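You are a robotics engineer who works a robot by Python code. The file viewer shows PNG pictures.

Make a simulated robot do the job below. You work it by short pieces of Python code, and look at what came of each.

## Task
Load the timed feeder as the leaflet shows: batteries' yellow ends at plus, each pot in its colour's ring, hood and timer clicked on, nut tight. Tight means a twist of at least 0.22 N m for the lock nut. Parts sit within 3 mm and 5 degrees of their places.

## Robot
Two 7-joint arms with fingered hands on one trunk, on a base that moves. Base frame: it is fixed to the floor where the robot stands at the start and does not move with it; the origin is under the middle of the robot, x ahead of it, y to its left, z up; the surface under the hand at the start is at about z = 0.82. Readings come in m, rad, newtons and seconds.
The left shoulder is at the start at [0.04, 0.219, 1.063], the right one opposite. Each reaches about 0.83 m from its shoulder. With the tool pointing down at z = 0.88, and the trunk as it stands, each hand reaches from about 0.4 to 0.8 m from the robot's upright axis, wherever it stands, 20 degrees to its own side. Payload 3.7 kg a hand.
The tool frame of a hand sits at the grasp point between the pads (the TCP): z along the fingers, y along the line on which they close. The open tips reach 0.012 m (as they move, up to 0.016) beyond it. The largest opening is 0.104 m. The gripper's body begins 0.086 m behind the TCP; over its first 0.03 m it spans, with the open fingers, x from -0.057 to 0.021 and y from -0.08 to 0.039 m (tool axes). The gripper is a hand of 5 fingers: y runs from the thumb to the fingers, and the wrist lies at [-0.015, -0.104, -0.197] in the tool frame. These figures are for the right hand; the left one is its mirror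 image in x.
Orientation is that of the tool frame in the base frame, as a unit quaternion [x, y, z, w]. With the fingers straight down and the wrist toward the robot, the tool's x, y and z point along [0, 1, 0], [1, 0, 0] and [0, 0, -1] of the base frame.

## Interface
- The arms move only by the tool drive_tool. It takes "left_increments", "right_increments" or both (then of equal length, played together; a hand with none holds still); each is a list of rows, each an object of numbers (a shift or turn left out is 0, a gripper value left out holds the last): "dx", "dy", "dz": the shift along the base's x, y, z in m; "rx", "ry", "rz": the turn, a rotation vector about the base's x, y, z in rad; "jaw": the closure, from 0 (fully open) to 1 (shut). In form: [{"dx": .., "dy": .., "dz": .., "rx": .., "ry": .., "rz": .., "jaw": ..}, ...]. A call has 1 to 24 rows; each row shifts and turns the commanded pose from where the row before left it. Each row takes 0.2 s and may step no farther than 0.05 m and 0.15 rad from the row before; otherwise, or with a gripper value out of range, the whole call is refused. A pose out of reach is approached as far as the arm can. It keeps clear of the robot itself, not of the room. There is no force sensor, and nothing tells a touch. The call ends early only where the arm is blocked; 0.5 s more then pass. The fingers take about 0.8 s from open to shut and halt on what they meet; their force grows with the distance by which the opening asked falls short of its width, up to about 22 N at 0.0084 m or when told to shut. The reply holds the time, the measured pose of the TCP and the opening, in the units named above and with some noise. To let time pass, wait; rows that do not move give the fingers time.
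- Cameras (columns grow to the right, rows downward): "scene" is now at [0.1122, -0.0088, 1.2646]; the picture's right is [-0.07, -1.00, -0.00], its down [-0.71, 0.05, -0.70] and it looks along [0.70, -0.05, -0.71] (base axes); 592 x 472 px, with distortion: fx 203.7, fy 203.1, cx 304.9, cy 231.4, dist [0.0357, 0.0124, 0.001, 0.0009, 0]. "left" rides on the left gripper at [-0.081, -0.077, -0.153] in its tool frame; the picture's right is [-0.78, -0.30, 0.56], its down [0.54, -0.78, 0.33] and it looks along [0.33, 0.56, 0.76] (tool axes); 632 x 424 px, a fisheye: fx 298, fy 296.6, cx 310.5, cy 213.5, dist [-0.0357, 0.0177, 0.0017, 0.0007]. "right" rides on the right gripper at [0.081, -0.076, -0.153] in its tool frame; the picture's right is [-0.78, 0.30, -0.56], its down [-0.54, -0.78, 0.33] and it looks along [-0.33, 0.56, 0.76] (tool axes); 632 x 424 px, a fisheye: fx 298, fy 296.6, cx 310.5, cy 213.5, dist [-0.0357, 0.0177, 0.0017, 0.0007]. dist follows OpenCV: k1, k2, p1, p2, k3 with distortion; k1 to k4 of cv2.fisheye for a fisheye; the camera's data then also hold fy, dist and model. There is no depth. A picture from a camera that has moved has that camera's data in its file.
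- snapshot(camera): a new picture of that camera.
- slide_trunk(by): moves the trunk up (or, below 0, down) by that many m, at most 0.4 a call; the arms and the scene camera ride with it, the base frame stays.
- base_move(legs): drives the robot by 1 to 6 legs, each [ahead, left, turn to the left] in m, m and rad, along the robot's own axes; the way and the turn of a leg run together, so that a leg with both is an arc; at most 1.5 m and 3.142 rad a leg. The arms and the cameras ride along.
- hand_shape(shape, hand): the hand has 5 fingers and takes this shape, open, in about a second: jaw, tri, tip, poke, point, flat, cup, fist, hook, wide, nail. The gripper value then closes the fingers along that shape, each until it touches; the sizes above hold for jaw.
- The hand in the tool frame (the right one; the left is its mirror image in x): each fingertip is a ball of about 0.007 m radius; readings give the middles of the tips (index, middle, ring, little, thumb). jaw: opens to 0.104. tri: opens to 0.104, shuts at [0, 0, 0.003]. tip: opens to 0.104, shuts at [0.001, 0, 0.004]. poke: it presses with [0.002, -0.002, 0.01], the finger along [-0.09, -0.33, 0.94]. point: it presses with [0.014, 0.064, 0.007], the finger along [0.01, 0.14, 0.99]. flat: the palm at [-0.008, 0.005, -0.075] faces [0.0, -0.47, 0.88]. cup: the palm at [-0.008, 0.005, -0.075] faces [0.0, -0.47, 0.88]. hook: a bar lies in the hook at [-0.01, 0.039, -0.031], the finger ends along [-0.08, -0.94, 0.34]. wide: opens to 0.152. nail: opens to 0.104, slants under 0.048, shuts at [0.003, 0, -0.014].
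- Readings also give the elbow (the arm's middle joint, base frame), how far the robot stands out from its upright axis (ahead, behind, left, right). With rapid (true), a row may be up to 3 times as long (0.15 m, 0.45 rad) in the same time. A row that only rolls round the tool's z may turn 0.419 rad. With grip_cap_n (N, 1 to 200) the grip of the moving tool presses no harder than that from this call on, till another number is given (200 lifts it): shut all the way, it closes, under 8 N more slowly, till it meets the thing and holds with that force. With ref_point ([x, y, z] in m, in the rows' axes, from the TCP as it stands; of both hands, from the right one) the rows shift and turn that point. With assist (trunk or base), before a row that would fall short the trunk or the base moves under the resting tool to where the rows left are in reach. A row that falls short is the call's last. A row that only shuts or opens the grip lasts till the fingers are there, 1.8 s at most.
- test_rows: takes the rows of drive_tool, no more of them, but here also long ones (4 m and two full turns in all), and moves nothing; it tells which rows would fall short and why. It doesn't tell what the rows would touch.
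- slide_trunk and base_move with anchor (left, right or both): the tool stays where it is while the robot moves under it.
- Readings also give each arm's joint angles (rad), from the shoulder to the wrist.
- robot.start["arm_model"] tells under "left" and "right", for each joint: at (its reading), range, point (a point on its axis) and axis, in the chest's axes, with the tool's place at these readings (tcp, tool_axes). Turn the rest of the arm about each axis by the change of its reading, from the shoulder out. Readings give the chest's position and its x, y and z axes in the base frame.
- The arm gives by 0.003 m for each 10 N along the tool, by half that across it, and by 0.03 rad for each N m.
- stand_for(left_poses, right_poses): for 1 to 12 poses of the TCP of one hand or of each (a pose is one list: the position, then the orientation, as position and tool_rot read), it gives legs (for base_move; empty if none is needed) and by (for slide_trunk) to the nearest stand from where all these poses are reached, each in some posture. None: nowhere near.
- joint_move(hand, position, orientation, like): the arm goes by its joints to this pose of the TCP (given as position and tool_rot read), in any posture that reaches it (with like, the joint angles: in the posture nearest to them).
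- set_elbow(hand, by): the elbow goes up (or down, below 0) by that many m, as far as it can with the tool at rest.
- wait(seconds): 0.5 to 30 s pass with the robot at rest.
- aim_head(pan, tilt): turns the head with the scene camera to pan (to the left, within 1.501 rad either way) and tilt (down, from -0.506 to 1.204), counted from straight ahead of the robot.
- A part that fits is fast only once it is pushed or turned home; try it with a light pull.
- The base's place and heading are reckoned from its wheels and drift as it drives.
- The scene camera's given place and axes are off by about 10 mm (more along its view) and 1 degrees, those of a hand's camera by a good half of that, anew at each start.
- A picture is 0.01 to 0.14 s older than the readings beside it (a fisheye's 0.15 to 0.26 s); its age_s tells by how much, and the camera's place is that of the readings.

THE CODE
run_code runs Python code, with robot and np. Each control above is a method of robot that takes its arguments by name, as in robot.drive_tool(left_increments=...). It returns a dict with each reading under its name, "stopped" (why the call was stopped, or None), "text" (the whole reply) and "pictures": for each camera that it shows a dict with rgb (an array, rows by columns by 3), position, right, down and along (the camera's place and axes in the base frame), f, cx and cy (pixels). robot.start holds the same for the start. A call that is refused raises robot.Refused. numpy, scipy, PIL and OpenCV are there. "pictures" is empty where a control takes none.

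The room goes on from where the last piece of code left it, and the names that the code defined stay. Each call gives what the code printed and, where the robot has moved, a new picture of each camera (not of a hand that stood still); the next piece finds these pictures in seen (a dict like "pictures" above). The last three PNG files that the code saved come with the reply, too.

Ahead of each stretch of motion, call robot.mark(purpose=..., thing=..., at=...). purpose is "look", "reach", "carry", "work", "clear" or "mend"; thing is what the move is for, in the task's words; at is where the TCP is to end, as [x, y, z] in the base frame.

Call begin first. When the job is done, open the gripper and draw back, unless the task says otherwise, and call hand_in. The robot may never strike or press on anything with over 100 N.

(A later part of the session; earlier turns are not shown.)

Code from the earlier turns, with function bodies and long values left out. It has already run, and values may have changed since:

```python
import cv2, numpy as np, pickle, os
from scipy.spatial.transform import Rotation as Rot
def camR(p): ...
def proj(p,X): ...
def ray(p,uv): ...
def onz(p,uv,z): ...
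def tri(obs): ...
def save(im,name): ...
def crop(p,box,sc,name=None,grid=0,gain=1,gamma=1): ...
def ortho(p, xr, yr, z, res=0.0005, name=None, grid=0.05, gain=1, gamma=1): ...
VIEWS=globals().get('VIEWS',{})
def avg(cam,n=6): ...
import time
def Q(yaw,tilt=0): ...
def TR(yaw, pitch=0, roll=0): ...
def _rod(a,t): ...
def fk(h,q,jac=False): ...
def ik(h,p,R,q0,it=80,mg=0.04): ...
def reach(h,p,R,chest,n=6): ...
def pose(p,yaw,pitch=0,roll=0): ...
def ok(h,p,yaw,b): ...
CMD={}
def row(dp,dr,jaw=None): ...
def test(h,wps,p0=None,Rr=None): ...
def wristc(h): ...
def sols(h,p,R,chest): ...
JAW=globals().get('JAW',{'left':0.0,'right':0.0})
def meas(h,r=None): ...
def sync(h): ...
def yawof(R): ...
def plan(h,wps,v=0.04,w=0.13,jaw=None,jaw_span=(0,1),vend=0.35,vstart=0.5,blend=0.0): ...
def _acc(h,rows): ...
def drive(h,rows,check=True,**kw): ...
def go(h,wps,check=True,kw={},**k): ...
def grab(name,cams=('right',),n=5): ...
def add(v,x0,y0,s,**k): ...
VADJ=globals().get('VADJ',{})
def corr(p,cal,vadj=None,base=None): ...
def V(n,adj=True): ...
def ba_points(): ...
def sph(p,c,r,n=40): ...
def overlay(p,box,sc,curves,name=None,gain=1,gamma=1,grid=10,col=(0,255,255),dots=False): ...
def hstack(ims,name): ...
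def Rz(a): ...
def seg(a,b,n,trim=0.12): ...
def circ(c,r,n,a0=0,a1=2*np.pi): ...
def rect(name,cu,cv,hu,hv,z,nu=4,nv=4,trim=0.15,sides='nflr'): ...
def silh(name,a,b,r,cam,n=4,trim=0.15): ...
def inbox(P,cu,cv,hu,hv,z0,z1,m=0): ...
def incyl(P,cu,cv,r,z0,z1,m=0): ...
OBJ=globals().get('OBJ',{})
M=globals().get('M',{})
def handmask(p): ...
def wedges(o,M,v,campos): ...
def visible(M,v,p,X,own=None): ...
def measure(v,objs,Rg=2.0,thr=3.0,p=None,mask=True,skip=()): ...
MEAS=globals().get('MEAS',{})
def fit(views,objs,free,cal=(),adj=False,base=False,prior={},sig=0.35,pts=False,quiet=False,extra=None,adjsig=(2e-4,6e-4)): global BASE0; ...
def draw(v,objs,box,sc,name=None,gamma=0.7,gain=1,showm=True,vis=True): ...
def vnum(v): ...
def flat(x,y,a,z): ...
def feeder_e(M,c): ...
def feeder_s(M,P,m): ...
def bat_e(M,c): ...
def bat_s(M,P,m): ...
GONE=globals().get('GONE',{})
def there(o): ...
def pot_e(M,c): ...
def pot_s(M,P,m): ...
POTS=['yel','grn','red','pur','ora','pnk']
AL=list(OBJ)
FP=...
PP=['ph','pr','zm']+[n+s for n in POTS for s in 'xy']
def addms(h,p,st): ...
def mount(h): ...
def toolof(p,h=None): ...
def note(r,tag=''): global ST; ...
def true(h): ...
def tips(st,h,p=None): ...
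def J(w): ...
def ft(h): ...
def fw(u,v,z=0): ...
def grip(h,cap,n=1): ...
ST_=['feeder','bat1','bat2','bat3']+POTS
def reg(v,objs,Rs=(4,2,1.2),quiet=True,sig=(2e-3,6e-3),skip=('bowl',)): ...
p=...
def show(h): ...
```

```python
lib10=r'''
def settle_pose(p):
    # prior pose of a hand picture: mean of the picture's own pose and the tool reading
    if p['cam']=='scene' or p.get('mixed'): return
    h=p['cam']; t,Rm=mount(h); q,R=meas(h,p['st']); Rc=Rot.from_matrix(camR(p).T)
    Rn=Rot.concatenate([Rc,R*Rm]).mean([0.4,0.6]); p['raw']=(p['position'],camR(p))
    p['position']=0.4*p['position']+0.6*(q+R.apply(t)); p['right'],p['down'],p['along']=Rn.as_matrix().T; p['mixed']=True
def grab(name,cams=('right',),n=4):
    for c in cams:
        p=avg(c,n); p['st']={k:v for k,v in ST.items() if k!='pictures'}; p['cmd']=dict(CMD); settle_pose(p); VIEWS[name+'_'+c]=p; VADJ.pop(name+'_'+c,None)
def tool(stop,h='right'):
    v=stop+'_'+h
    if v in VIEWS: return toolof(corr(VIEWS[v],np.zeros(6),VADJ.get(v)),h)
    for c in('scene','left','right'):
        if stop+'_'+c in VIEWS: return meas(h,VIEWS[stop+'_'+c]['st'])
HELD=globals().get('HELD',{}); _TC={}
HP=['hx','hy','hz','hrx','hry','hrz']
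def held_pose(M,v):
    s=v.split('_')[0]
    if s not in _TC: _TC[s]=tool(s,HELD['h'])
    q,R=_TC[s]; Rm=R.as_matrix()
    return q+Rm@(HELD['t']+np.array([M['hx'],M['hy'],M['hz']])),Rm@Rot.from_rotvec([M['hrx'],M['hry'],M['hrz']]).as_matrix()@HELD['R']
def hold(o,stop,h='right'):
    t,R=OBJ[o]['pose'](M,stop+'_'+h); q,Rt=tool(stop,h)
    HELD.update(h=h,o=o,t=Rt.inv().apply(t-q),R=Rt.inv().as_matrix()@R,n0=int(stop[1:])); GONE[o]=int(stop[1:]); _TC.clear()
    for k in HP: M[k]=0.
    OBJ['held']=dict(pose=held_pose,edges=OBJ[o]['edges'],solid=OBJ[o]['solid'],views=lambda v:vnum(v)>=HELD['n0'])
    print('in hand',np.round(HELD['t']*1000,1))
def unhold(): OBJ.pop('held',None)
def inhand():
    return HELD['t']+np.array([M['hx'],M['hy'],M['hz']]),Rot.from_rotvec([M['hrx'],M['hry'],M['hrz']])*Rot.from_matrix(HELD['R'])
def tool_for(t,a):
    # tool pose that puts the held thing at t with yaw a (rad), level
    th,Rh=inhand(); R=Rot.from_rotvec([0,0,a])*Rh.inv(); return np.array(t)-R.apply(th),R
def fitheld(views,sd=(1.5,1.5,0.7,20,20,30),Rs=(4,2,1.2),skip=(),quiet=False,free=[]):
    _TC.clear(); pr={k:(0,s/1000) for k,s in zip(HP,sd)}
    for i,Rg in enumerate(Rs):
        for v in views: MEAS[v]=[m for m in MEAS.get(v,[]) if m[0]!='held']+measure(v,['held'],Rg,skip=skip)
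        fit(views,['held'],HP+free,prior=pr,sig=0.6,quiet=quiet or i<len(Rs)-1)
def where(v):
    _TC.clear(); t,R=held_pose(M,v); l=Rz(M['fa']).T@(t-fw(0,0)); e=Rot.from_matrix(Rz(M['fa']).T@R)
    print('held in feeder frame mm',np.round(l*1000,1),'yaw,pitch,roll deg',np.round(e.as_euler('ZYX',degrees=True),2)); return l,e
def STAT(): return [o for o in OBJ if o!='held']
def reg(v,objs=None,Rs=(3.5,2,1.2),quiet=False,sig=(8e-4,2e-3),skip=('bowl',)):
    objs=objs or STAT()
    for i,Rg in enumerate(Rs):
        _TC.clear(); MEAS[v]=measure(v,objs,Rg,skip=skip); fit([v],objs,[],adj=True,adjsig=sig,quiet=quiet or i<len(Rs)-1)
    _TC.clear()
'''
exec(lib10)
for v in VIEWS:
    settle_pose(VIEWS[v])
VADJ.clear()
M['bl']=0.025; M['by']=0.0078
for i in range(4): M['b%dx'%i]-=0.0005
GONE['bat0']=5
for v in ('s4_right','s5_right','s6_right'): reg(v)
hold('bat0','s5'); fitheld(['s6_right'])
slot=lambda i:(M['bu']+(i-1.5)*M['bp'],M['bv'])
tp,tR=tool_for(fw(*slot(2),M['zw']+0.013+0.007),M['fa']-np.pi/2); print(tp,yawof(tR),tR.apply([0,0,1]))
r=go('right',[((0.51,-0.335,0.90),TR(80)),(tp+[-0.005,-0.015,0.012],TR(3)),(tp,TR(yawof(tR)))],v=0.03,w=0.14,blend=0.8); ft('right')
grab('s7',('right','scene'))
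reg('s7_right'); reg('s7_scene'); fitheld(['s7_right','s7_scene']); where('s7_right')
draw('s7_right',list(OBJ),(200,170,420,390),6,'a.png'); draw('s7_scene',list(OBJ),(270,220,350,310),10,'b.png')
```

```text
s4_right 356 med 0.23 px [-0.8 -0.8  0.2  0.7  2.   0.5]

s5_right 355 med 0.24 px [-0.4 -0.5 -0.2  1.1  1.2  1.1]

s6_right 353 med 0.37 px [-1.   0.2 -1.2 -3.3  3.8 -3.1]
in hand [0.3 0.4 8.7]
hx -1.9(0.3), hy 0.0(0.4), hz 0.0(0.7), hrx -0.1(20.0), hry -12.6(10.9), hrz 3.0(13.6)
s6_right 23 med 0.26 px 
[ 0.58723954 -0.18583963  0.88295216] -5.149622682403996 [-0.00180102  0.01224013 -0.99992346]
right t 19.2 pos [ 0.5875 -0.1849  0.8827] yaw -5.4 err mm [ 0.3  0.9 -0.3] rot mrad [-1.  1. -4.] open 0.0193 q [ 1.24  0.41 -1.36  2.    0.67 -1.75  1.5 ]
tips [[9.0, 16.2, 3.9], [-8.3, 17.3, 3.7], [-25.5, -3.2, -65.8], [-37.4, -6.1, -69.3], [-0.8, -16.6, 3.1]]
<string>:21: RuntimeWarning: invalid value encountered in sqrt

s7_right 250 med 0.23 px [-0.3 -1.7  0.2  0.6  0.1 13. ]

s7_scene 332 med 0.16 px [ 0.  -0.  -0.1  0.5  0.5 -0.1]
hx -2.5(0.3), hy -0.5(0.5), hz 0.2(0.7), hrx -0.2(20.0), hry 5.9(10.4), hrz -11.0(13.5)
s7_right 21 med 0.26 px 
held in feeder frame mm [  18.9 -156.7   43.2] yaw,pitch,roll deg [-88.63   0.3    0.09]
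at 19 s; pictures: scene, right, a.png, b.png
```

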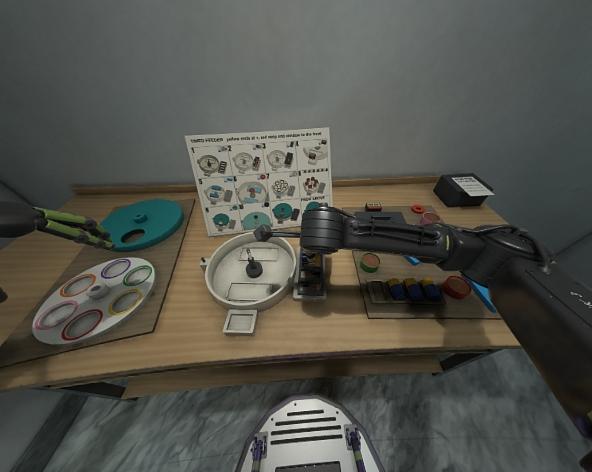

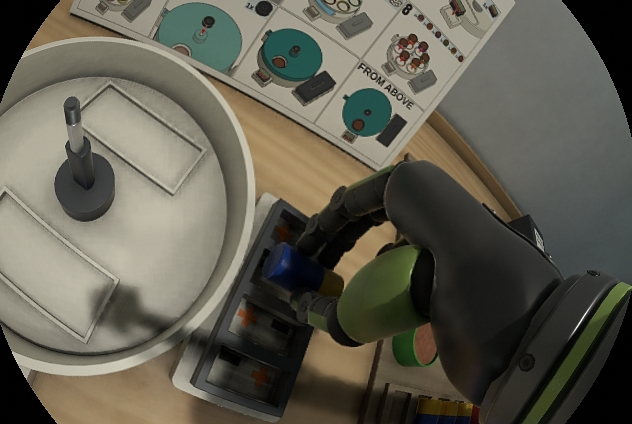

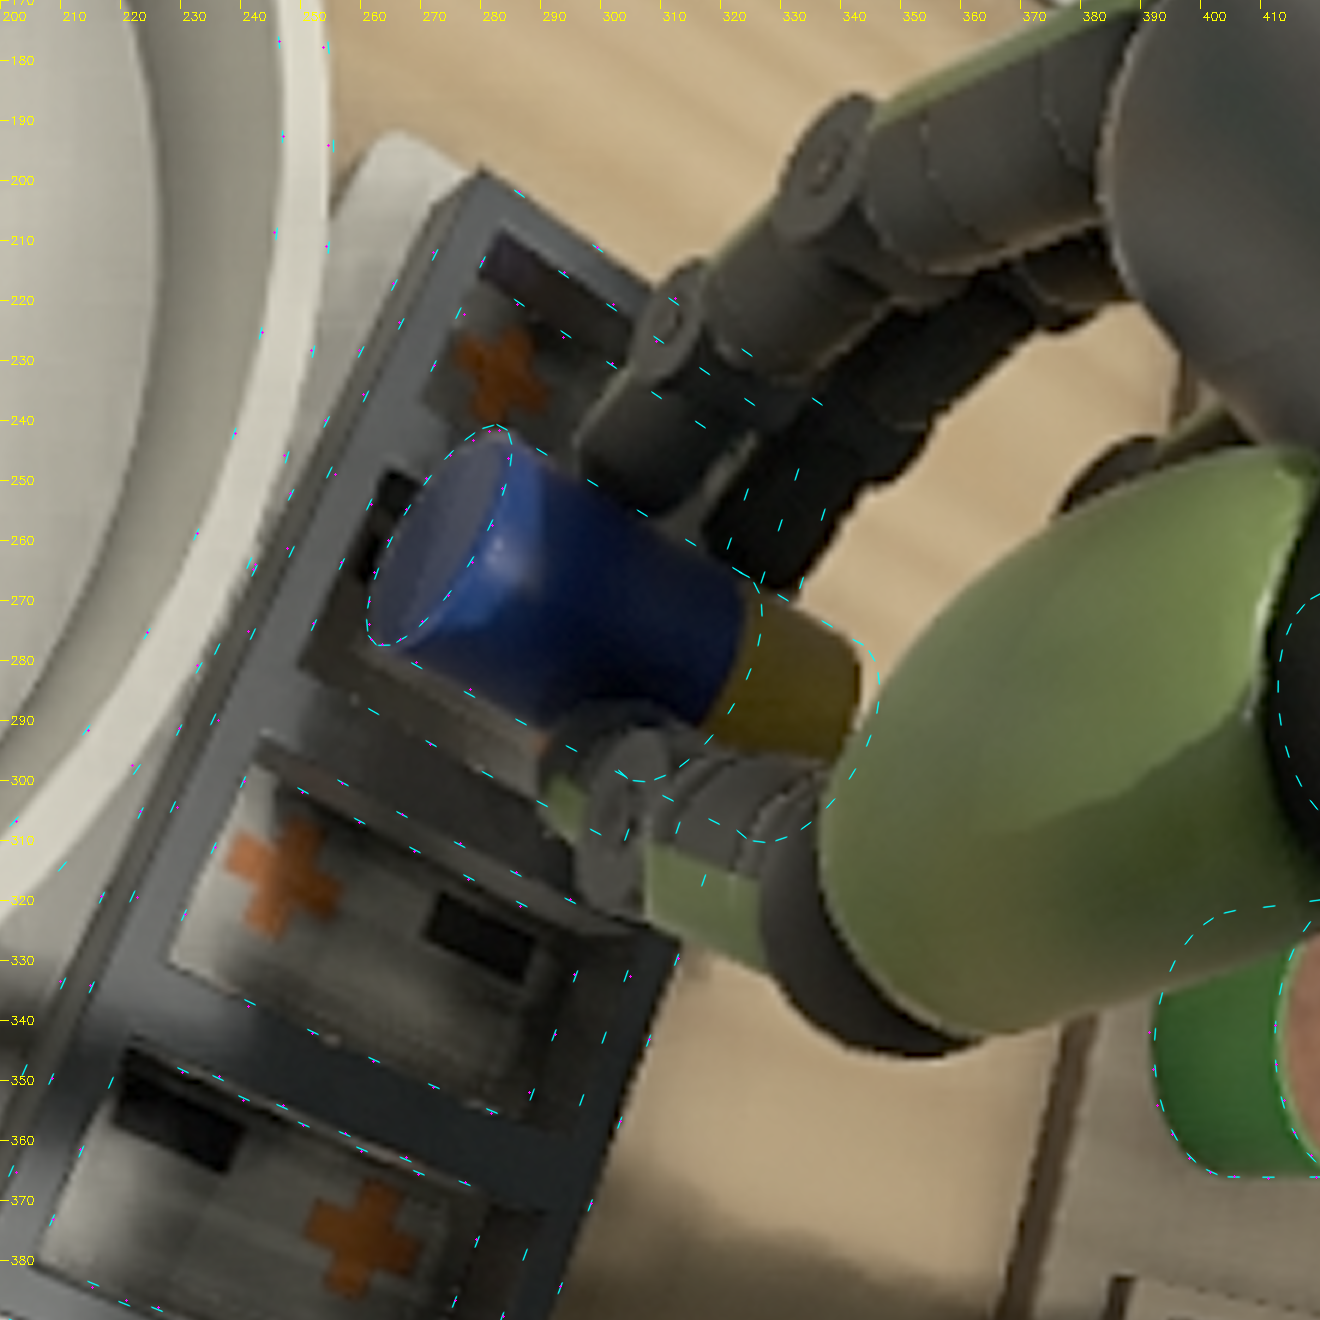

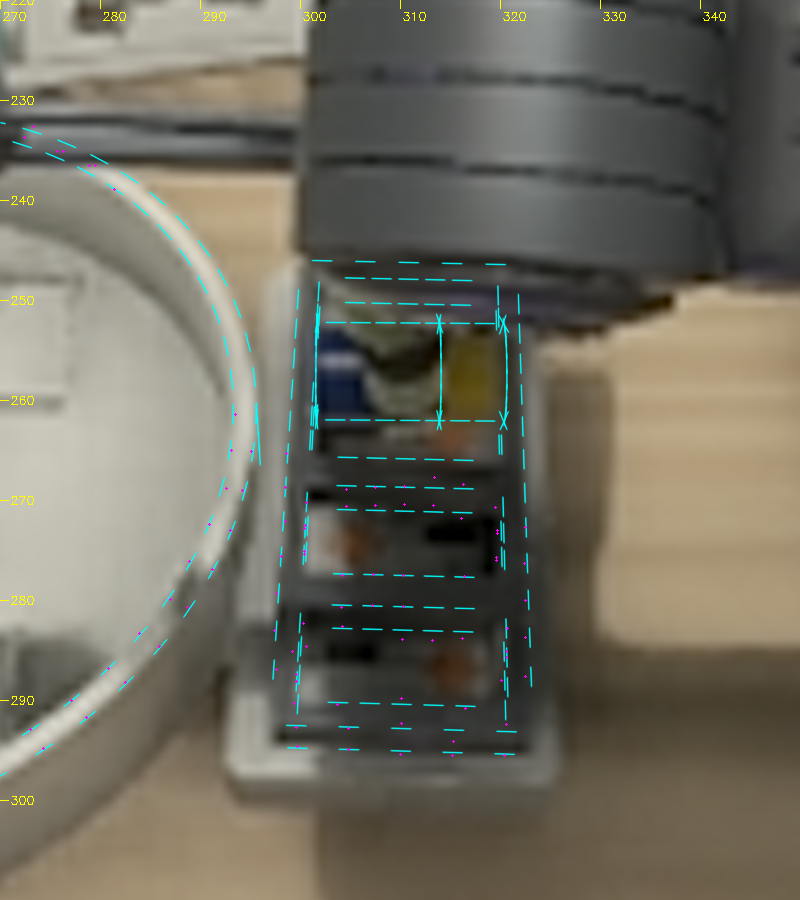

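```python
lib11=r'''
def handmask(p):
    H,W=p['rgb'].shape[:2]; m=np.zeros((H,W),np.uint8)
    if p['cam']=='scene':
        for h in ('left','right'):
            q,R=meas(h,p['st']); sx=1 if h=='right' else -1
            w=q+R.apply([-0.015*sx,-0.104,-0.197]); e=np.array(p['st'][h+'_elbow']); pal=q+R.apply([-0.015*sx,-0.01,-0.09]); cm=q+R.apply([0.081*sx,-0.076,-0.153])
            segs=[(w,pal,0.042),(w,e,0.05),(cm,cm,0.028),(cm,w,0.012)]+[(pal,t,0.012) for t in tips(p['st'],h)]+[(q+R.apply(np.array(t)*[1,0.9,0]+[0,0,-0.05]),q+R.apply(t),0.012) for t in p['st'][h+'_fingertips']]
            for a,b,r in segs:
                for s in np.linspace(0,1,14):
                    c=a+(b-a)*s
                    cc=camR(p)@(c-p['position'])
                    if cc[2]<0.08 or np.hypot(cc[0],cc[1])/cc[2]>2.2: continue
                    cv2.fillPoly(m,[np.clip(proj(p,sph(p,c,r,16)),-3000,3000).astype(np.int32)],1)
        return m
    return handmask_hand(p)
def handmask_hand(p):
    H,W=p['rgb'].shape[:2]; m=np.zeros((H,W),np.uint8); h=p['cam']
    v=[k for k in VIEWS if VIEWS[k]['rgb'] is p['rgb']][0]; q,R=tool(v.split('_')[0],h)
    T=proj(p,q+R.apply(np.array(p['st'][h+'_fingertips'])))
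    mir=(lambda a:np.array(a,float)) if h=='right' else (lambda a:np.array(a,float)*[-1,1]+[612,0])
    T=mir(T); I=lambda a:tuple(int(round(x)) for x in mir(a))
    def line(a,b,r): cv2.line(m,I(a),I(b),1,int(2*r))
    cv2.fillPoly(m,[mir([(380,200),(387,167),(410,156),(445,162),(505,203),(570,268),(650,255),(650,430),(470,430),(425,332),(385,340),(350,335),(334,310),(345,275),(380,248)]).astype(np.int32)],1)
    s=np.clip((T[0][1]-199)/48,0,1)     # 0 open .. 1 nearly shut
    t0=T[0]+(3,-2); t1=T[1]+(3,-2); th=T[4]+(2,2)
    d0=t0+(1-s)*np.array([10,-5])+s*np.array([10,-22]); p0=np.array([352,189])*(1-s)+np.array([342,201])*s
    line(t0,d0,11.5); line(d0,p0,15); line(p0,(395,182),19)
    d1=t1+(1-s)*np.array([10,-5])+s*np.array([13,-19]); line(t1,d1,11.5); line(d1,(375,212),14)
    if p['st'][h+'_fingertips'][2][2]>-0.03:
        for k in (2,3): t=T[k]+(3,-2); d=t+(1-s)*np.array([10,-5])+s*np.array([13,-19]); line(t,d,12); line(d,(400,222),15)
    else: line((388,248),(410,245),15)
    ip=th+(1-s)*np.array([14,-8])+s*np.array([5,8]); mp=np.array([338,333])*(1-s)+np.array([345,322])*s
    line(th,ip,15); line(ip,mp,19); line(mp,(365,305),27)
    yy,xx=np.mgrid[:H,:W]; m[np.hypot(xx-p['cx'],yy-p['cy'])>312]=1
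    return m
def rounded(X,T,n1,n2,f,cam):
    """edge with fillet f between faces n1,n2; X = the sharp edge. Gives the outline point where it is one, else mid-fillet"""
    Xi=X-f*(n1+n2); d=cam-Xi; d/=np.linalg.norm(d,axis=1)[:,None]
    n=np.cross(T,d); n/=np.linalg.norm(n,axis=1)[:,None]+1e-12
    mid=(n1+n2)/np.sqrt(2); n*=np.sign(np.sum(n*mid,1))[:,None]
    ok=(np.sum(n*n1,1)>-1e-3)&(np.sum(n*n2,1)>-1e-3)
    return np.where(ok[:,None],Xi+f*n,Xi+f*mid*0.0),T      # not an outline: put inside the solid, so that it counts as hidden
def bat_e(M,c):
    r,L=M['br'],M['bl']; E=silh('b',(-L,0,0),(L,0,0),r,c,12,0.08)
    t=(np.arange(32)+0.5)/32*2*np.pi; rad=np.stack([0*t,np.cos(t),np.sin(t)],1); T=np.stack([0*t,-np.sin(t),np.cos(t)],1)
    E['ey']=(rad*r+[M['by'],0,0],T)
    for nm,sg in (('e0',-1),('e1',1)):
        ax=np.tile([sg,0,0.],(32,1)); E[nm]=rounded(rad*r+ax*L,T,rad,ax,M['bf'],c)
    return E
def bat_s(M,P,m):
    f=M['bf']; a=abs(P[...,0])-(M['bl']-f); b=np.hypot(P[...,1],P[...,2])-(M['br']-f)
    return np.hypot(np.maximum(a,0),np.maximum(b,0))<f+m
_S=np.r_[0.0005,0.001,0.0015,np.arange(0.002,0.02,0.001),np.arange(0.02,0.06,0.002),np.arange(0.06,0.2,0.003)]
'''
exec(lib11)
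M['bf']=0.002
for o in ['bat0','bat1','bat2','bat3','held']: OBJ[o].update(edges=bat_e,solid=bat_s)
def mk(v,box,sc):
    p=V(v); m=handmask(p); im=p['rgb'].copy(); im[m>0]=im[m>0]*0.7+[70,0,0]; return crop(im,box,sc,gamma=0.7)
hstack([mk('s7_right',(250,140,450,400),2.5),mk('s3_right',(250,140,450,400),2.5),mk('s1_right',(250,140,450,400),2.5)],'a.png')
VS=['s0_right','s1_right','s2_right','s3_right','s5_right','s6_right','s7_right','s0_left','s1_left','s2_left','s0_scene','s1_scene','s2_scene']
M['ztf']=M['zt']-0.006
for v in VS: reg(v,quiet=True,Rs=(2,1.5))
BP=['br','bl','by','bz','bf']+['b%d%s'%(i,s) for i in range(4) for s in 'xya']
t=time.time()
fit(VS,STAT(),FP+BP+PP,cal=('scene','right','left'),base=True,adj=True,adjsig=(7e-4,2e-3),prior={'Hr':(M['Hr'],1e-4)}); print(time.time()-t)
```

```text
fx 585.9(0.6), fy -29.2(0.6), fa -97.0(1.8), Hr 40.1(0.1), Ro 115.9(0.2), Ri 110.0(0.1), bu -0.1(0.1), bv -155.8(0.2), bp 36.0(0.1), pw 13.5(0.0), pl 26.0(0.1), zw 23.4(0.1), zb 11.4(0.1), fu 74.0(0.1), fv 31.9(0.1), tou -135.3(13.9), tv 0.1(0.2), tohu 28.6(13.9), tohv 33.1(0.1), zt 14.1(0.2), tu -142.1(0.2), thu 17.9(0.1), thv 25.8(0.1), ztf 6.7(0.2), zh 16.0(0.1), rh 21.6(0.1), zf -0.6(0.2), br 13.1(0.0), bl 24.8(0.1), by 6.9(0.1), bz 13.2(0.2), bf 2.0(0.2), b0x 501.9(0.4), b0y -350.2(0.4), b0a -43.5(3.8), b1x 500.0(0.4), b1y -392.3(0.4), b1a -39.2(2.5), b2x 498.2(0.5), b2y -434.4(0.4), b2a -44.1(2.4), b3x 496.3(0.5), b3y -476.4(0.5), b3a -52.4(4.1), ph 25.7(0.1), pr 24.4(0.0), zm 2.0(0.2), yelx 654.1(0.5), yely -371.1(0.5), grnx 582.1(0.4), grny -349.5(0.4), redx 497.2(0.5), redy -537.6(0.5), purx 588.9(0.6), pury -559.2(0.5), orax 663.3(0.7), oray -606.5(0.6), pnkx 738.9(0.7), pnky -594.0(0.7)
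scene [-4.1 -5.7 21.8 -2.9 -7.5  3.4] +- [0.8 0.7 0.9 1.4 1.7 1.6]
right [ 1.6 -2.5  5.1  5.8 -0.3  0.2] +- [0.4 0.5 0.5 1.2 0.9 1.4]
left [ 3.7 -3.4 11.6 -8.3  0.2 -0.3] +- [0.8 0.7 0.8 1.5 1.5 1.7]
base [ 1.  -0.9 -1. ]
s0_right 696 med 0.13 px [ 0.2  0.4  1.4 -0.7  0.8 -1.5]
s1_right 629 med 0.18 px [ 0.3  1.1  0.1  0.8  1.5 -1.9]
s2_right 479 med 0.17 px [-0.   0.2  0.2  0.2 -1.1 -1.5]
s3_right 426 med 0.16 px [ 0.5  0.1  0.5  1.2  0.2 -1.3]
s5_right 372 med 0.16 px [-0.1  0.4  0.5  0.4  1.1 -1.9]
s6_right 401 med 0.16 px [-0.2 -0.3 -3.2  0.1 -0.7 -2.5]
s7_right 275 med 0.19 px [ 0.  -0.4  0.7  1.3  0.  11.1]
s0_left 581 med 0.18 px [-0.1 -0.2 -0.3 -1.7  0.4  0.3]
s1_left 771 med 0.16 px [ 0.5 -0.2 -0.   0.1  0.3  0.2]
s2_left 288 med 0.21 px [ 0.1  0.4  0.4  1.6 -1.3  0.1]
s0_scene 742 med 0.16 px [-0.1 -0.2  0.7 -0.   1.   0.7]
s1_scene 745 med 0.12 px [ 0.5  0.  -0.3  0.3  0.1 -0.3]
s2_scene 620 med 0.12 px [-0.2  0.3 -0.3  0.4 -0.7  0.1]
17.798160076141357
at 19 s; pictures: a.png
```

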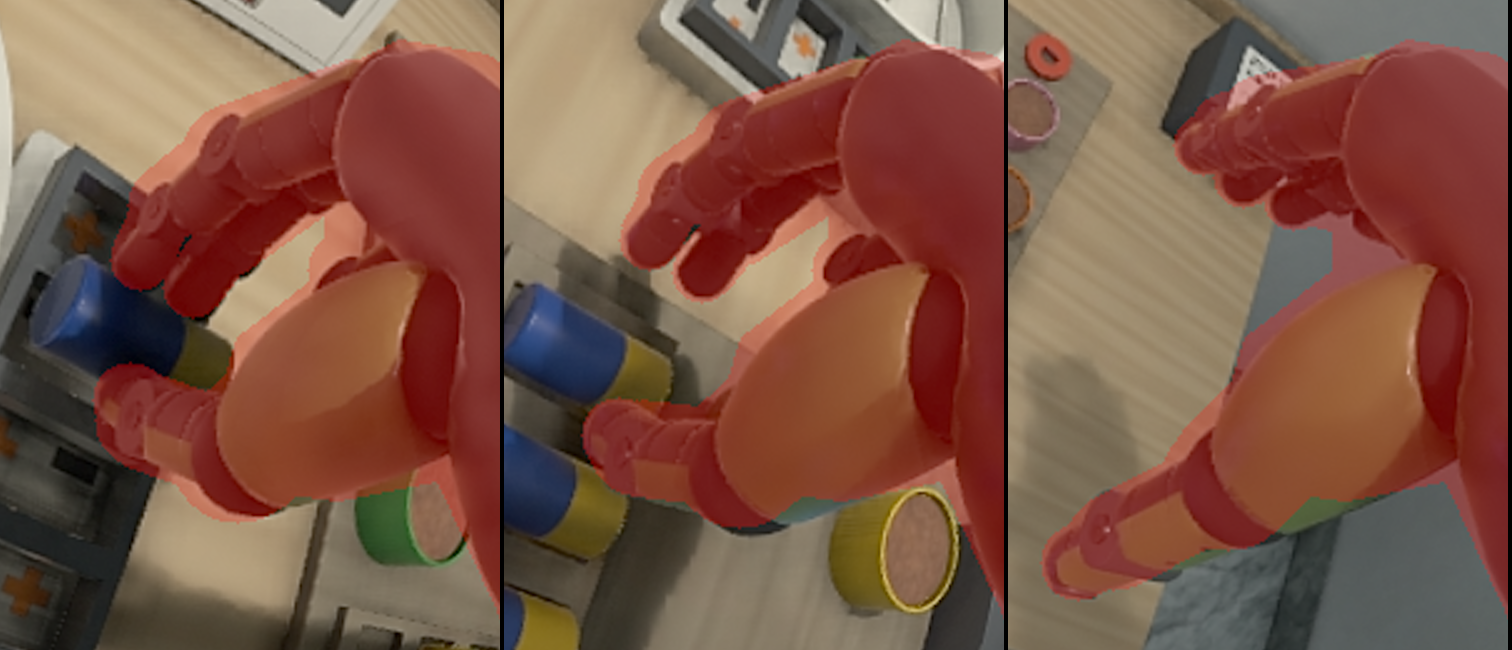

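```python
r=robot.wait(seconds=0.5); note(r,'wait'); show('right')
grab('s8',('right','scene'))
print(VIEWS['s8_right']['age_s'])
reg('s8_right'); reg('s8_scene')
VS=['s0_right','s1_right','s2_right','s5_right','s8_right','s0_left','s1_left','s2_left','s0_scene','s1_scene','s2_scene']
fit(VS,[o for o in STAT()],FP+BP+PP,cal=('scene','right','left'),base=True,adj=True,adjsig=(6e-4,1.5e-3),prior={'Hr':(M['Hr'],1e-4)})
reg('s5_right'); GONE['bat0']=6; hold('bat0','s5'); fitheld(['s8_right']); where('s8_right')
draw('s8_right',list(OBJ),(200,190,380,390),6,'a.png')
```

```text
right t 19.7 pos [ 0.5874 -0.1847  0.8825] yaw -5.4 err mm [ 0.2  1.1 -0.5] rot mrad [-1.  1. -4.] open 0.0193 q [ 1.24  0.41 -1.36  2.    0.67 -1.75  1.5 ]
0.212

s8_right 270 med 0.20 px [ 0.9  0.8 -0.1  0.4  0.5 -1.6]

s8_scene 416 med 0.13 px [-0.1  0.7 -0.3 -0.1 -0.3 -0.3]
fx 585.2(0.6), fy -29.4(0.5), fa -96.7(1.6), Hr 40.1(0.1), Ro 115.9(0.1), Ri 110.0(0.1), bu -0.1(0.1), bv -155.8(0.2), bp 36.0(0.1), pw 13.5(0.0), pl 26.0(0.1), zw 23.4(0.1), zb 11.6(0.2), fu 73.9(0.1), fv 31.9(0.1), tou -133.5(13.4), tv -0.0(0.2), tohu 30.4(13.4), tohv 33.1(0.1), zt 14.2(0.2), tu -142.1(0.2), thu 17.8(0.1), thv 25.8(0.1), ztf 6.6(0.3), zh 15.9(0.2), rh 21.7(0.1), zf -0.2(0.2), br 13.0(0.0), bl 24.9(0.1), by 6.8(0.1), bz 13.1(0.2), bf 2.3(0.2), b0x 501.6(0.4), b0y -350.4(0.4), b0a -43.7(4.3), b1x 499.7(0.4), b1y -392.5(0.4), b1a -42.0(3.0), b2x 498.0(0.5), b2y -434.6(0.4), b2a -44.7(3.0), b3x 496.1(0.5), b3y -476.6(0.5), b3a -48.5(4.4), ph 25.6(0.1), pr 24.4(0.0), zm 2.1(0.2), yelx 653.6(0.5), yely -371.0(0.5), grnx 581.7(0.4), grny -349.6(0.4), redx 496.8(0.5), redy -537.7(0.5), purx 588.6(0.6), pury -559.2(0.5), orax 663.0(0.6), oray -606.5(0.6), pnkx 738.6(0.7), pnky -594.0(0.6)
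scene [-3.9 -5.2 21.6 -2.6 -7.9  3.2] +- [0.8 0.7 0.8 1.1 1.4 1.4]
right [ 1.5 -2.9  4.7  4.7 -0.3  1. ] +- [0.4 0.5 0.5 1.1 0.9 1.3]
left [ 4.1 -3.2 11.4 -8.6  0.  -0.8] +- [0.7 0.6 0.7 1.3 1.3 1.5]
base [ 0.6 -1.5 -0.5]
s0_right 696 med 0.13 px [ 0.   0.1  0.9 -0.8  0.3 -0.3]
s1_right 629 med 0.18 px [ 0.1  0.6 -0.3  0.4  1.3 -0. ]
s2_right 479 med 0.17 px [ 0.1 -0.  -0.1  0.6 -1.   0.3]
s5_right 372 med 0.19 px [-0.   0.2  0.2  0.9  1.1 -0.3]
s8_right 270 med 0.21 px [ 0.2 -0.  -0.6  0.6  0.1  0.5]
s0_left 581 med 0.18 px [-0.  -0.1 -0.3 -1.2  0.2  0. ]
s1_left 771 med 0.16 px [ 0.4 -0.1 -0.1  0.1  0.2  0.3]
s2_left 288 med 0.21 px [-0.   0.3  0.4  1.  -0.8  0. ]
s0_scene 742 med 0.15 px [ 0.   0.   0.6 -0.   0.7  0.3]
s1_scene 745 med 0.12 px [ 0.3 -0.1 -0.3  0.1  0.1 -0.2]
s2_scene 620 med 0.12 px [-0.2  0.2 -0.3  0.3 -0.5  0.2]

s5_right 374 med 0.20 px [-0.2  0.3  0.3  0.6  1.3 -0.6]
in hand [-0.4  1.1  9. ]
hx -0.6(0.2), hy -0.3(0.3), hz 0.4(0.5), hrx -0.1(20.0), hry -0.1(14.3), hrz -6.1(10.6)
s8_right 36 med 0.17 px 
held in feeder frame mm [  18.4 -155.6   41.7] yaw,pitch,roll deg [-8.973e+01 -4.000e-02  1.000e-01]
at 20 s; pictures: scene, a.png
```

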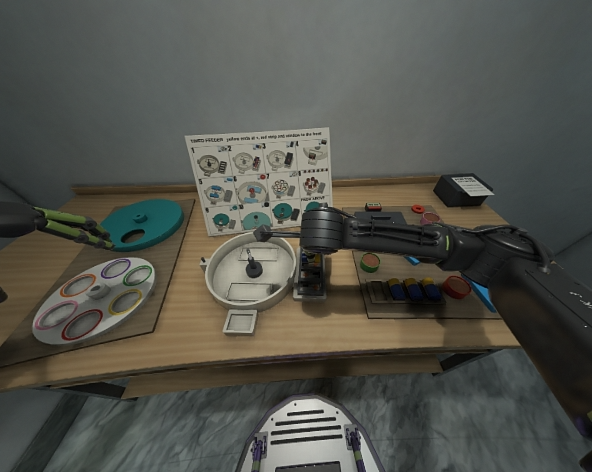

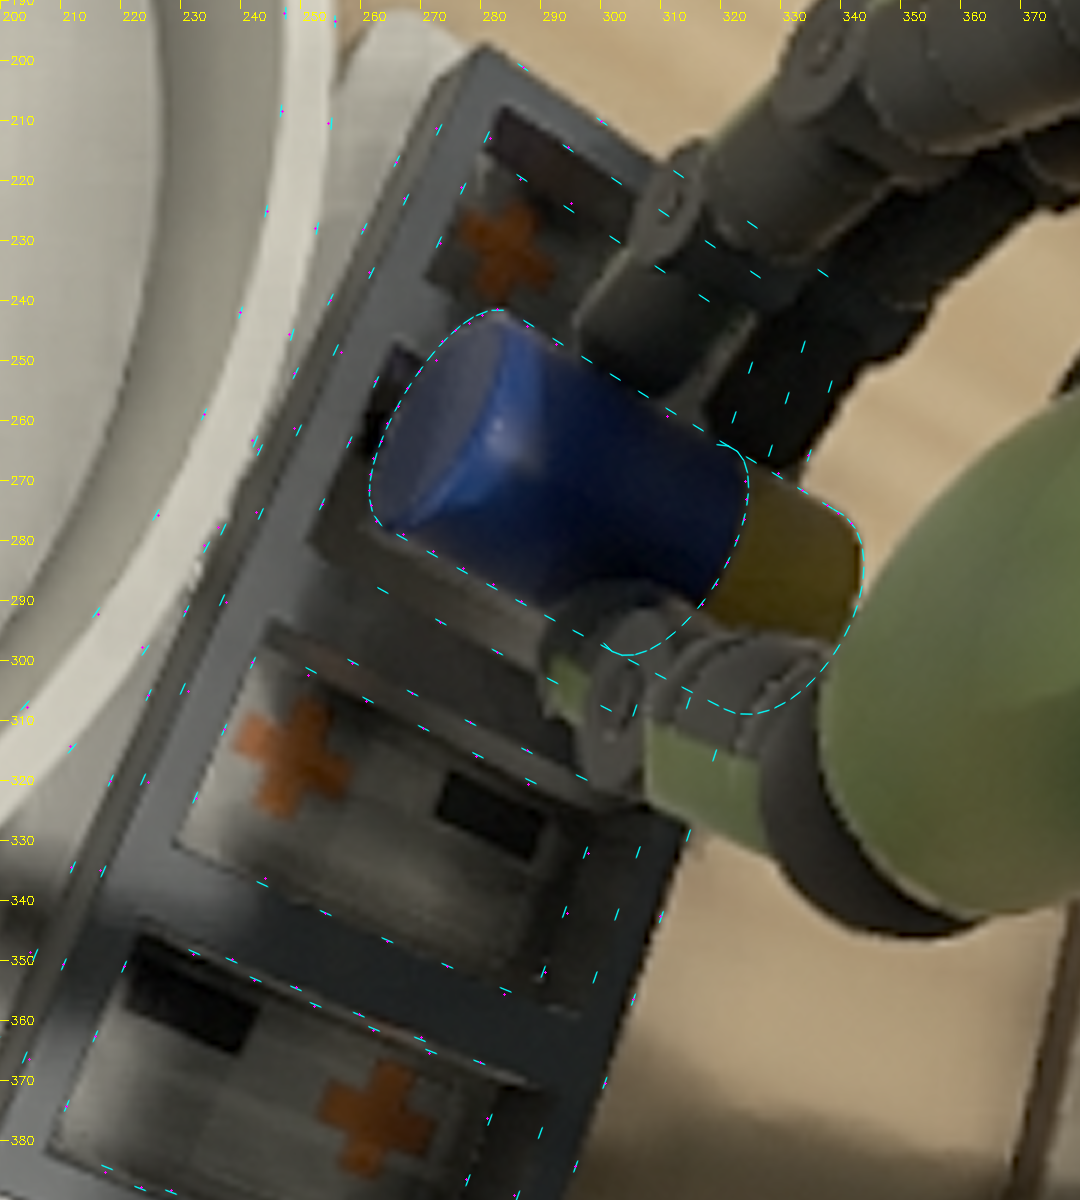

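```python
lib12=r'''
def go(h,wps,check=True,kw={},still=0,**k):
    rows=plan(h,wps,**k)+[row((0,0,0),(0,0,0))]*still
    return drive(h,rows,check,**kw)
def aim(v,t,a=None,level=True):
    """command pose that brings the held thing from where view v shows it to t (world) with yaw a"""
    h=HELD['h']; _TC.clear(); t0,R0_=held_pose(M,v); q,R=tool(v.split('_')[0],h); pc,Rc=VIEWS[v]['cmd'][h]
    R0_=Rot.from_matrix(R0_)
    if a is None:
        z=R0_.apply([0,0,1]); ax=np.cross(z,[0,0,1]); D=Rot.from_rotvec(ax) if level else Rot.identity()
    elif level: D=Rot.from_rotvec([0,0,a])*R0_.inv()
    else: D=Rot.from_rotvec([0,0,a-R0_.as_euler('ZYX')[0]])
    qn=np.array(t)+D.apply(q-t0)
    return pc+(qn-q),D*Rc
'''
exec(lib12)
tp,tR=aim('s8_right',fw(*slot(2),M['zb']+0.013),M['fa']-np.pi/2,level=False); print(tp,CMD['right'][0])
r=go('right',[(tp+[0,0,0.011],tR),(tp,tR)],v=0.007,still=1); ft('right')
grab('s9',('right',)); reg('s9_right'); fitheld(['s9_right']); where('s9_right')
draw('s9_right',list(OBJ),(200,190,380,390),6,'a.png')
```

```text
[ 0.58677806 -0.18593955  0.86586278] [ 0.58723954 -0.18583963  0.88295216]
right t 21.1 pos [ 0.5886 -0.186   0.8667] yaw -5.4 err mm [ 1.8 -0.1  0.8] rot mrad [-1.  1.  1.] open 0.0179 q [ 1.21  0.42 -1.38  1.98  0.63 -1.72  1.5 ]
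tips [[8.1, 17.2, 4.1], [-8.3, 17.3, 3.7], [-24.7, -4.9, -64.9], [-37.4, -6.1, -69.3], [0.5, -16.7, 2.9]]

s9_right 231 med 0.20 px [ 0.2  1.2 -0.9  0.9  0.6  0.8]
hx 0.2(0.3), hy -0.3(0.3), hz 0.1(0.6), hrx 0.0(20.0), hry 3.0(16.0), hrz -8.3(11.2)
s9_right 25 med 0.18 px 
held in feeder frame mm [  18.9 -154.7   25.1] yaw,pitch,roll deg [-8.958e+01  1.800e-01  8.000e-02]
at 21 s; pictures: scene, right, a.png
```

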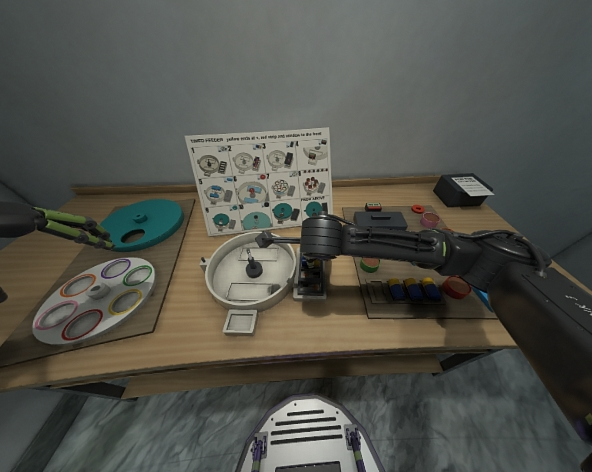

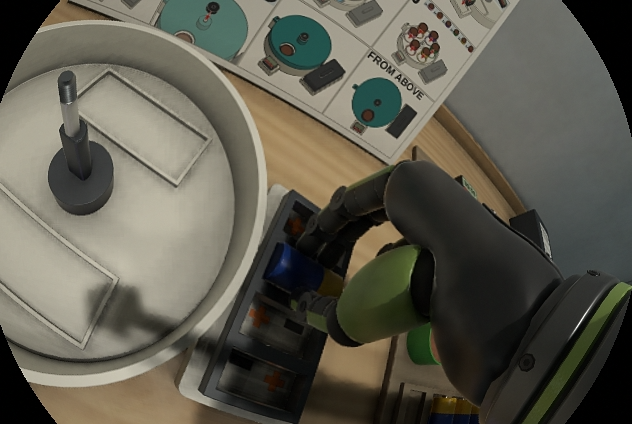

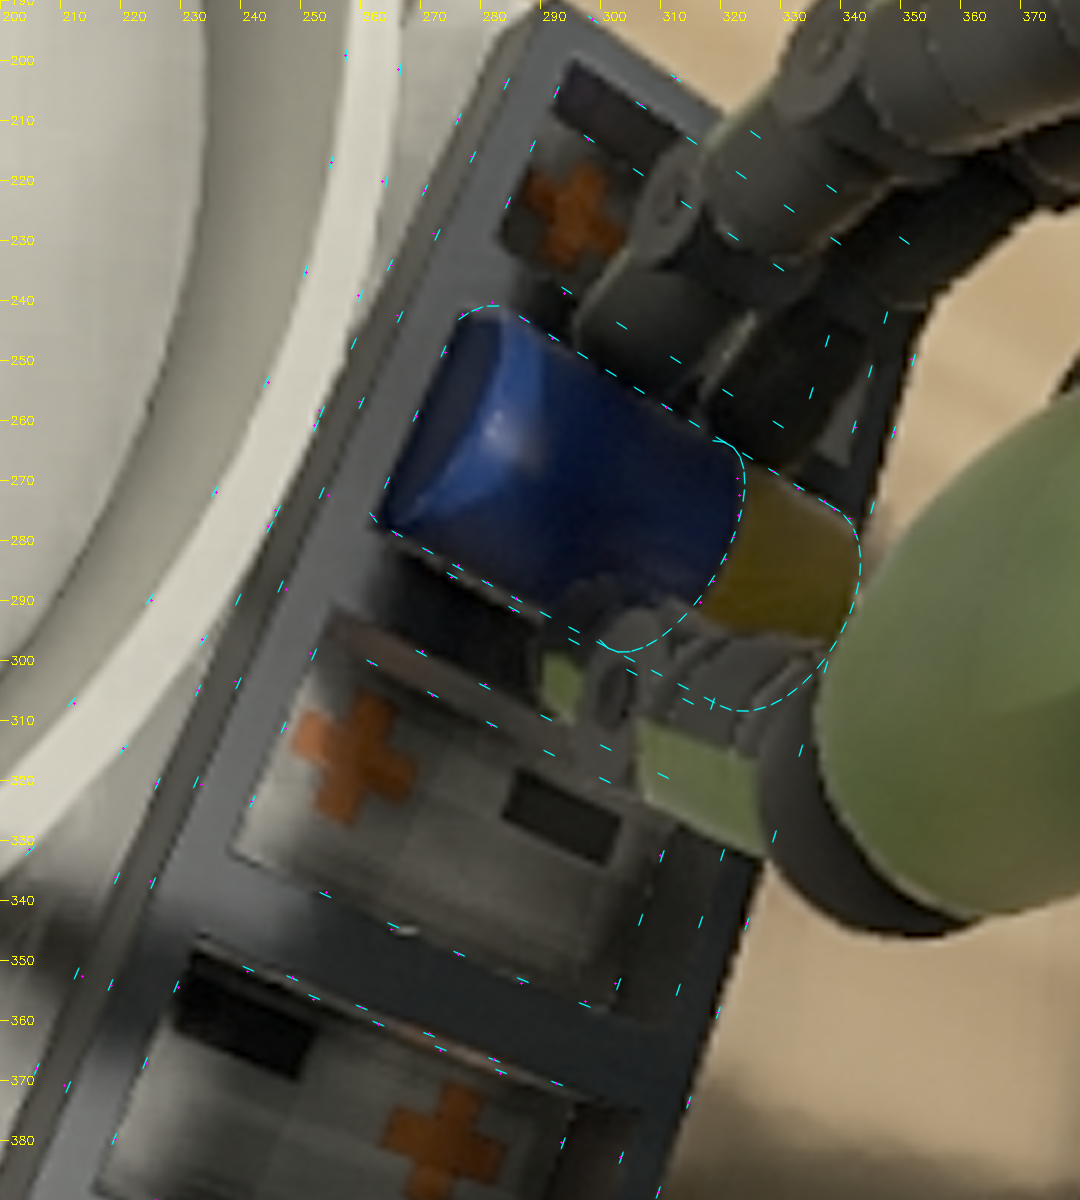

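```python
def bat_place(o,i,a):
    k='b%s'%o[-1]; t=fw(*slot(i)); M['s'+k+'x'],M['s'+k+'y'],M['s'+k+'a']=t[0],t[1],M['fa']+a; n0=max(vnum(v) for v in VIEWS)+1
    OBJ['in'+o]=dict(pose=flat('s'+k+'x','s'+k+'y','s'+k+'a',lambda M:M['z0']+M['zb']+0.013),edges=bat_e,solid=bat_s,views=lambda v:vnum(v)>=n0); unhold()
def jawrow(h,w,n=1,**kw):
    r=robot.drive_tool(**{h+'_increments':[{'jaw':J(w)}]*n},**kw); note(r,'jaw'); JAW[h]=J(w); return r
b3=np.array([M['b3x'],M['b3y'],0.0]); ya=-90+np.degrees(-0.045)
p0,Rc=CMD['right']
wps=[(p0+[0,0,0.04],Rc),(b3+[0.005,0.02,0.91],TR(ya+8)),(b3+[0,0,0.878],TR(ya))]
rows=plan('right',wps,v=0.035,w=0.14,blend=0.8); print(len(rows))
print(robot.test_rows(right_increments=rows+[row((0,0,-0.026),(0,0,0))])['text'])
s=sols('right',b3+[0,0,0.852],TR(ya).as_matrix(),np.array(ST['chest position'])); print(s)
```

```text
14
every row is in reach
right fingertips at the last pose, as now bent (base frame): [[0.504, -0.494, 0.848], [0.487, -0.493, 0.848], [0.472, -0.471, 0.917], [0.46, -0.469, 0.922], [0.497, -0.46, 0.849]]
(array([ 1.82940716,  0.93535863, -2.16383249,  2.14145646,  1.28182037,
       -1.77672062,  2.81383904]), array([ 0.36416302, -0.61166148,  1.16612917]))
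at 21 s; pictures: scene
```

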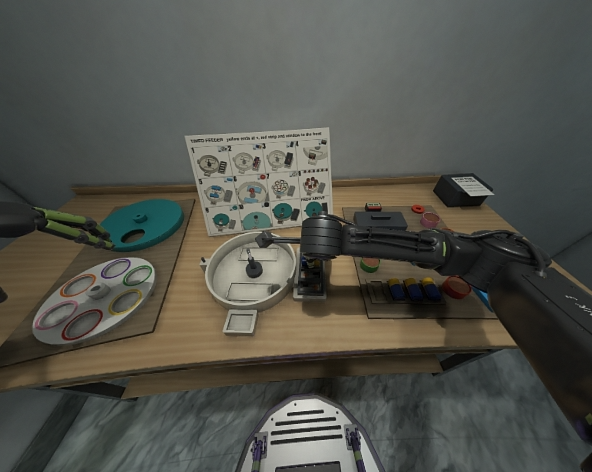

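```python
robot.mark(purpose='clear',thing='battery',at=[float(a) for a in p0+[0,0,0.04]])
jawrow('right',0.028); ft('right'); print(ST['right_opening'])
bat_place('bat0',2,-np.pi/2)
robot.mark(purpose='reach',thing='battery',at=[M['b3x'],M['b3y'],0.852])
r=go('right',wps,v=0.035,w=0.14,blend=0.8,still=1); ft('right')
grab('s10',('right','scene')); reg('s10_right'); reg('s10_scene')
print(tool('s10')[0],yawof(tool('s10')[1]),[M[k] for k in('b3x','b3y','b3a')])
draw('s10_right',list(OBJ),(180,130,420,390),5,'a.png'); draw('s10_scene',list(OBJ),(270,220,350,310),10,'b.png')
```

```text
tips [[7.7, 19.4, 4.1], [-9.4, 21.2, 4.1], [-24.4, -4.9, -64.1], [-37.4, -6.1, -69.3], [0.8, -22.2, 2.8]]
0.0266
right t 25.5 pos [ 0.4965 -0.4758  0.8785] yaw -92.4 err mm [0.4 0.8 0.5] rot mrad [0. 0. 3.] open 0.0273 q [ 1.81  0.97 -2.03  2.16  1.31 -1.88  2.78]
tips [[7.8, 21.2, 4.2], [-9.4, 21.2, 4.1], [-25.8, -6.8, -55.2], [-37.3, -7.6, -61.9], [0.8, -22.2, 2.8]]

s10_right 319 med 0.29 px [ 2.5  0.  -1.1 -2.4  4.6  1.7]

s10_scene 542 med 0.16 px [-0.4 -0.1 -0.8  0.9 -1.1  0.5]
[ 0.49736037 -0.4771396   0.87836028] -92.27395222559835 [0.4960711326979801, -0.47660799516767494, -0.04849999391429606]
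at 25 s; pictures: scene, right, a.png, b.png
```

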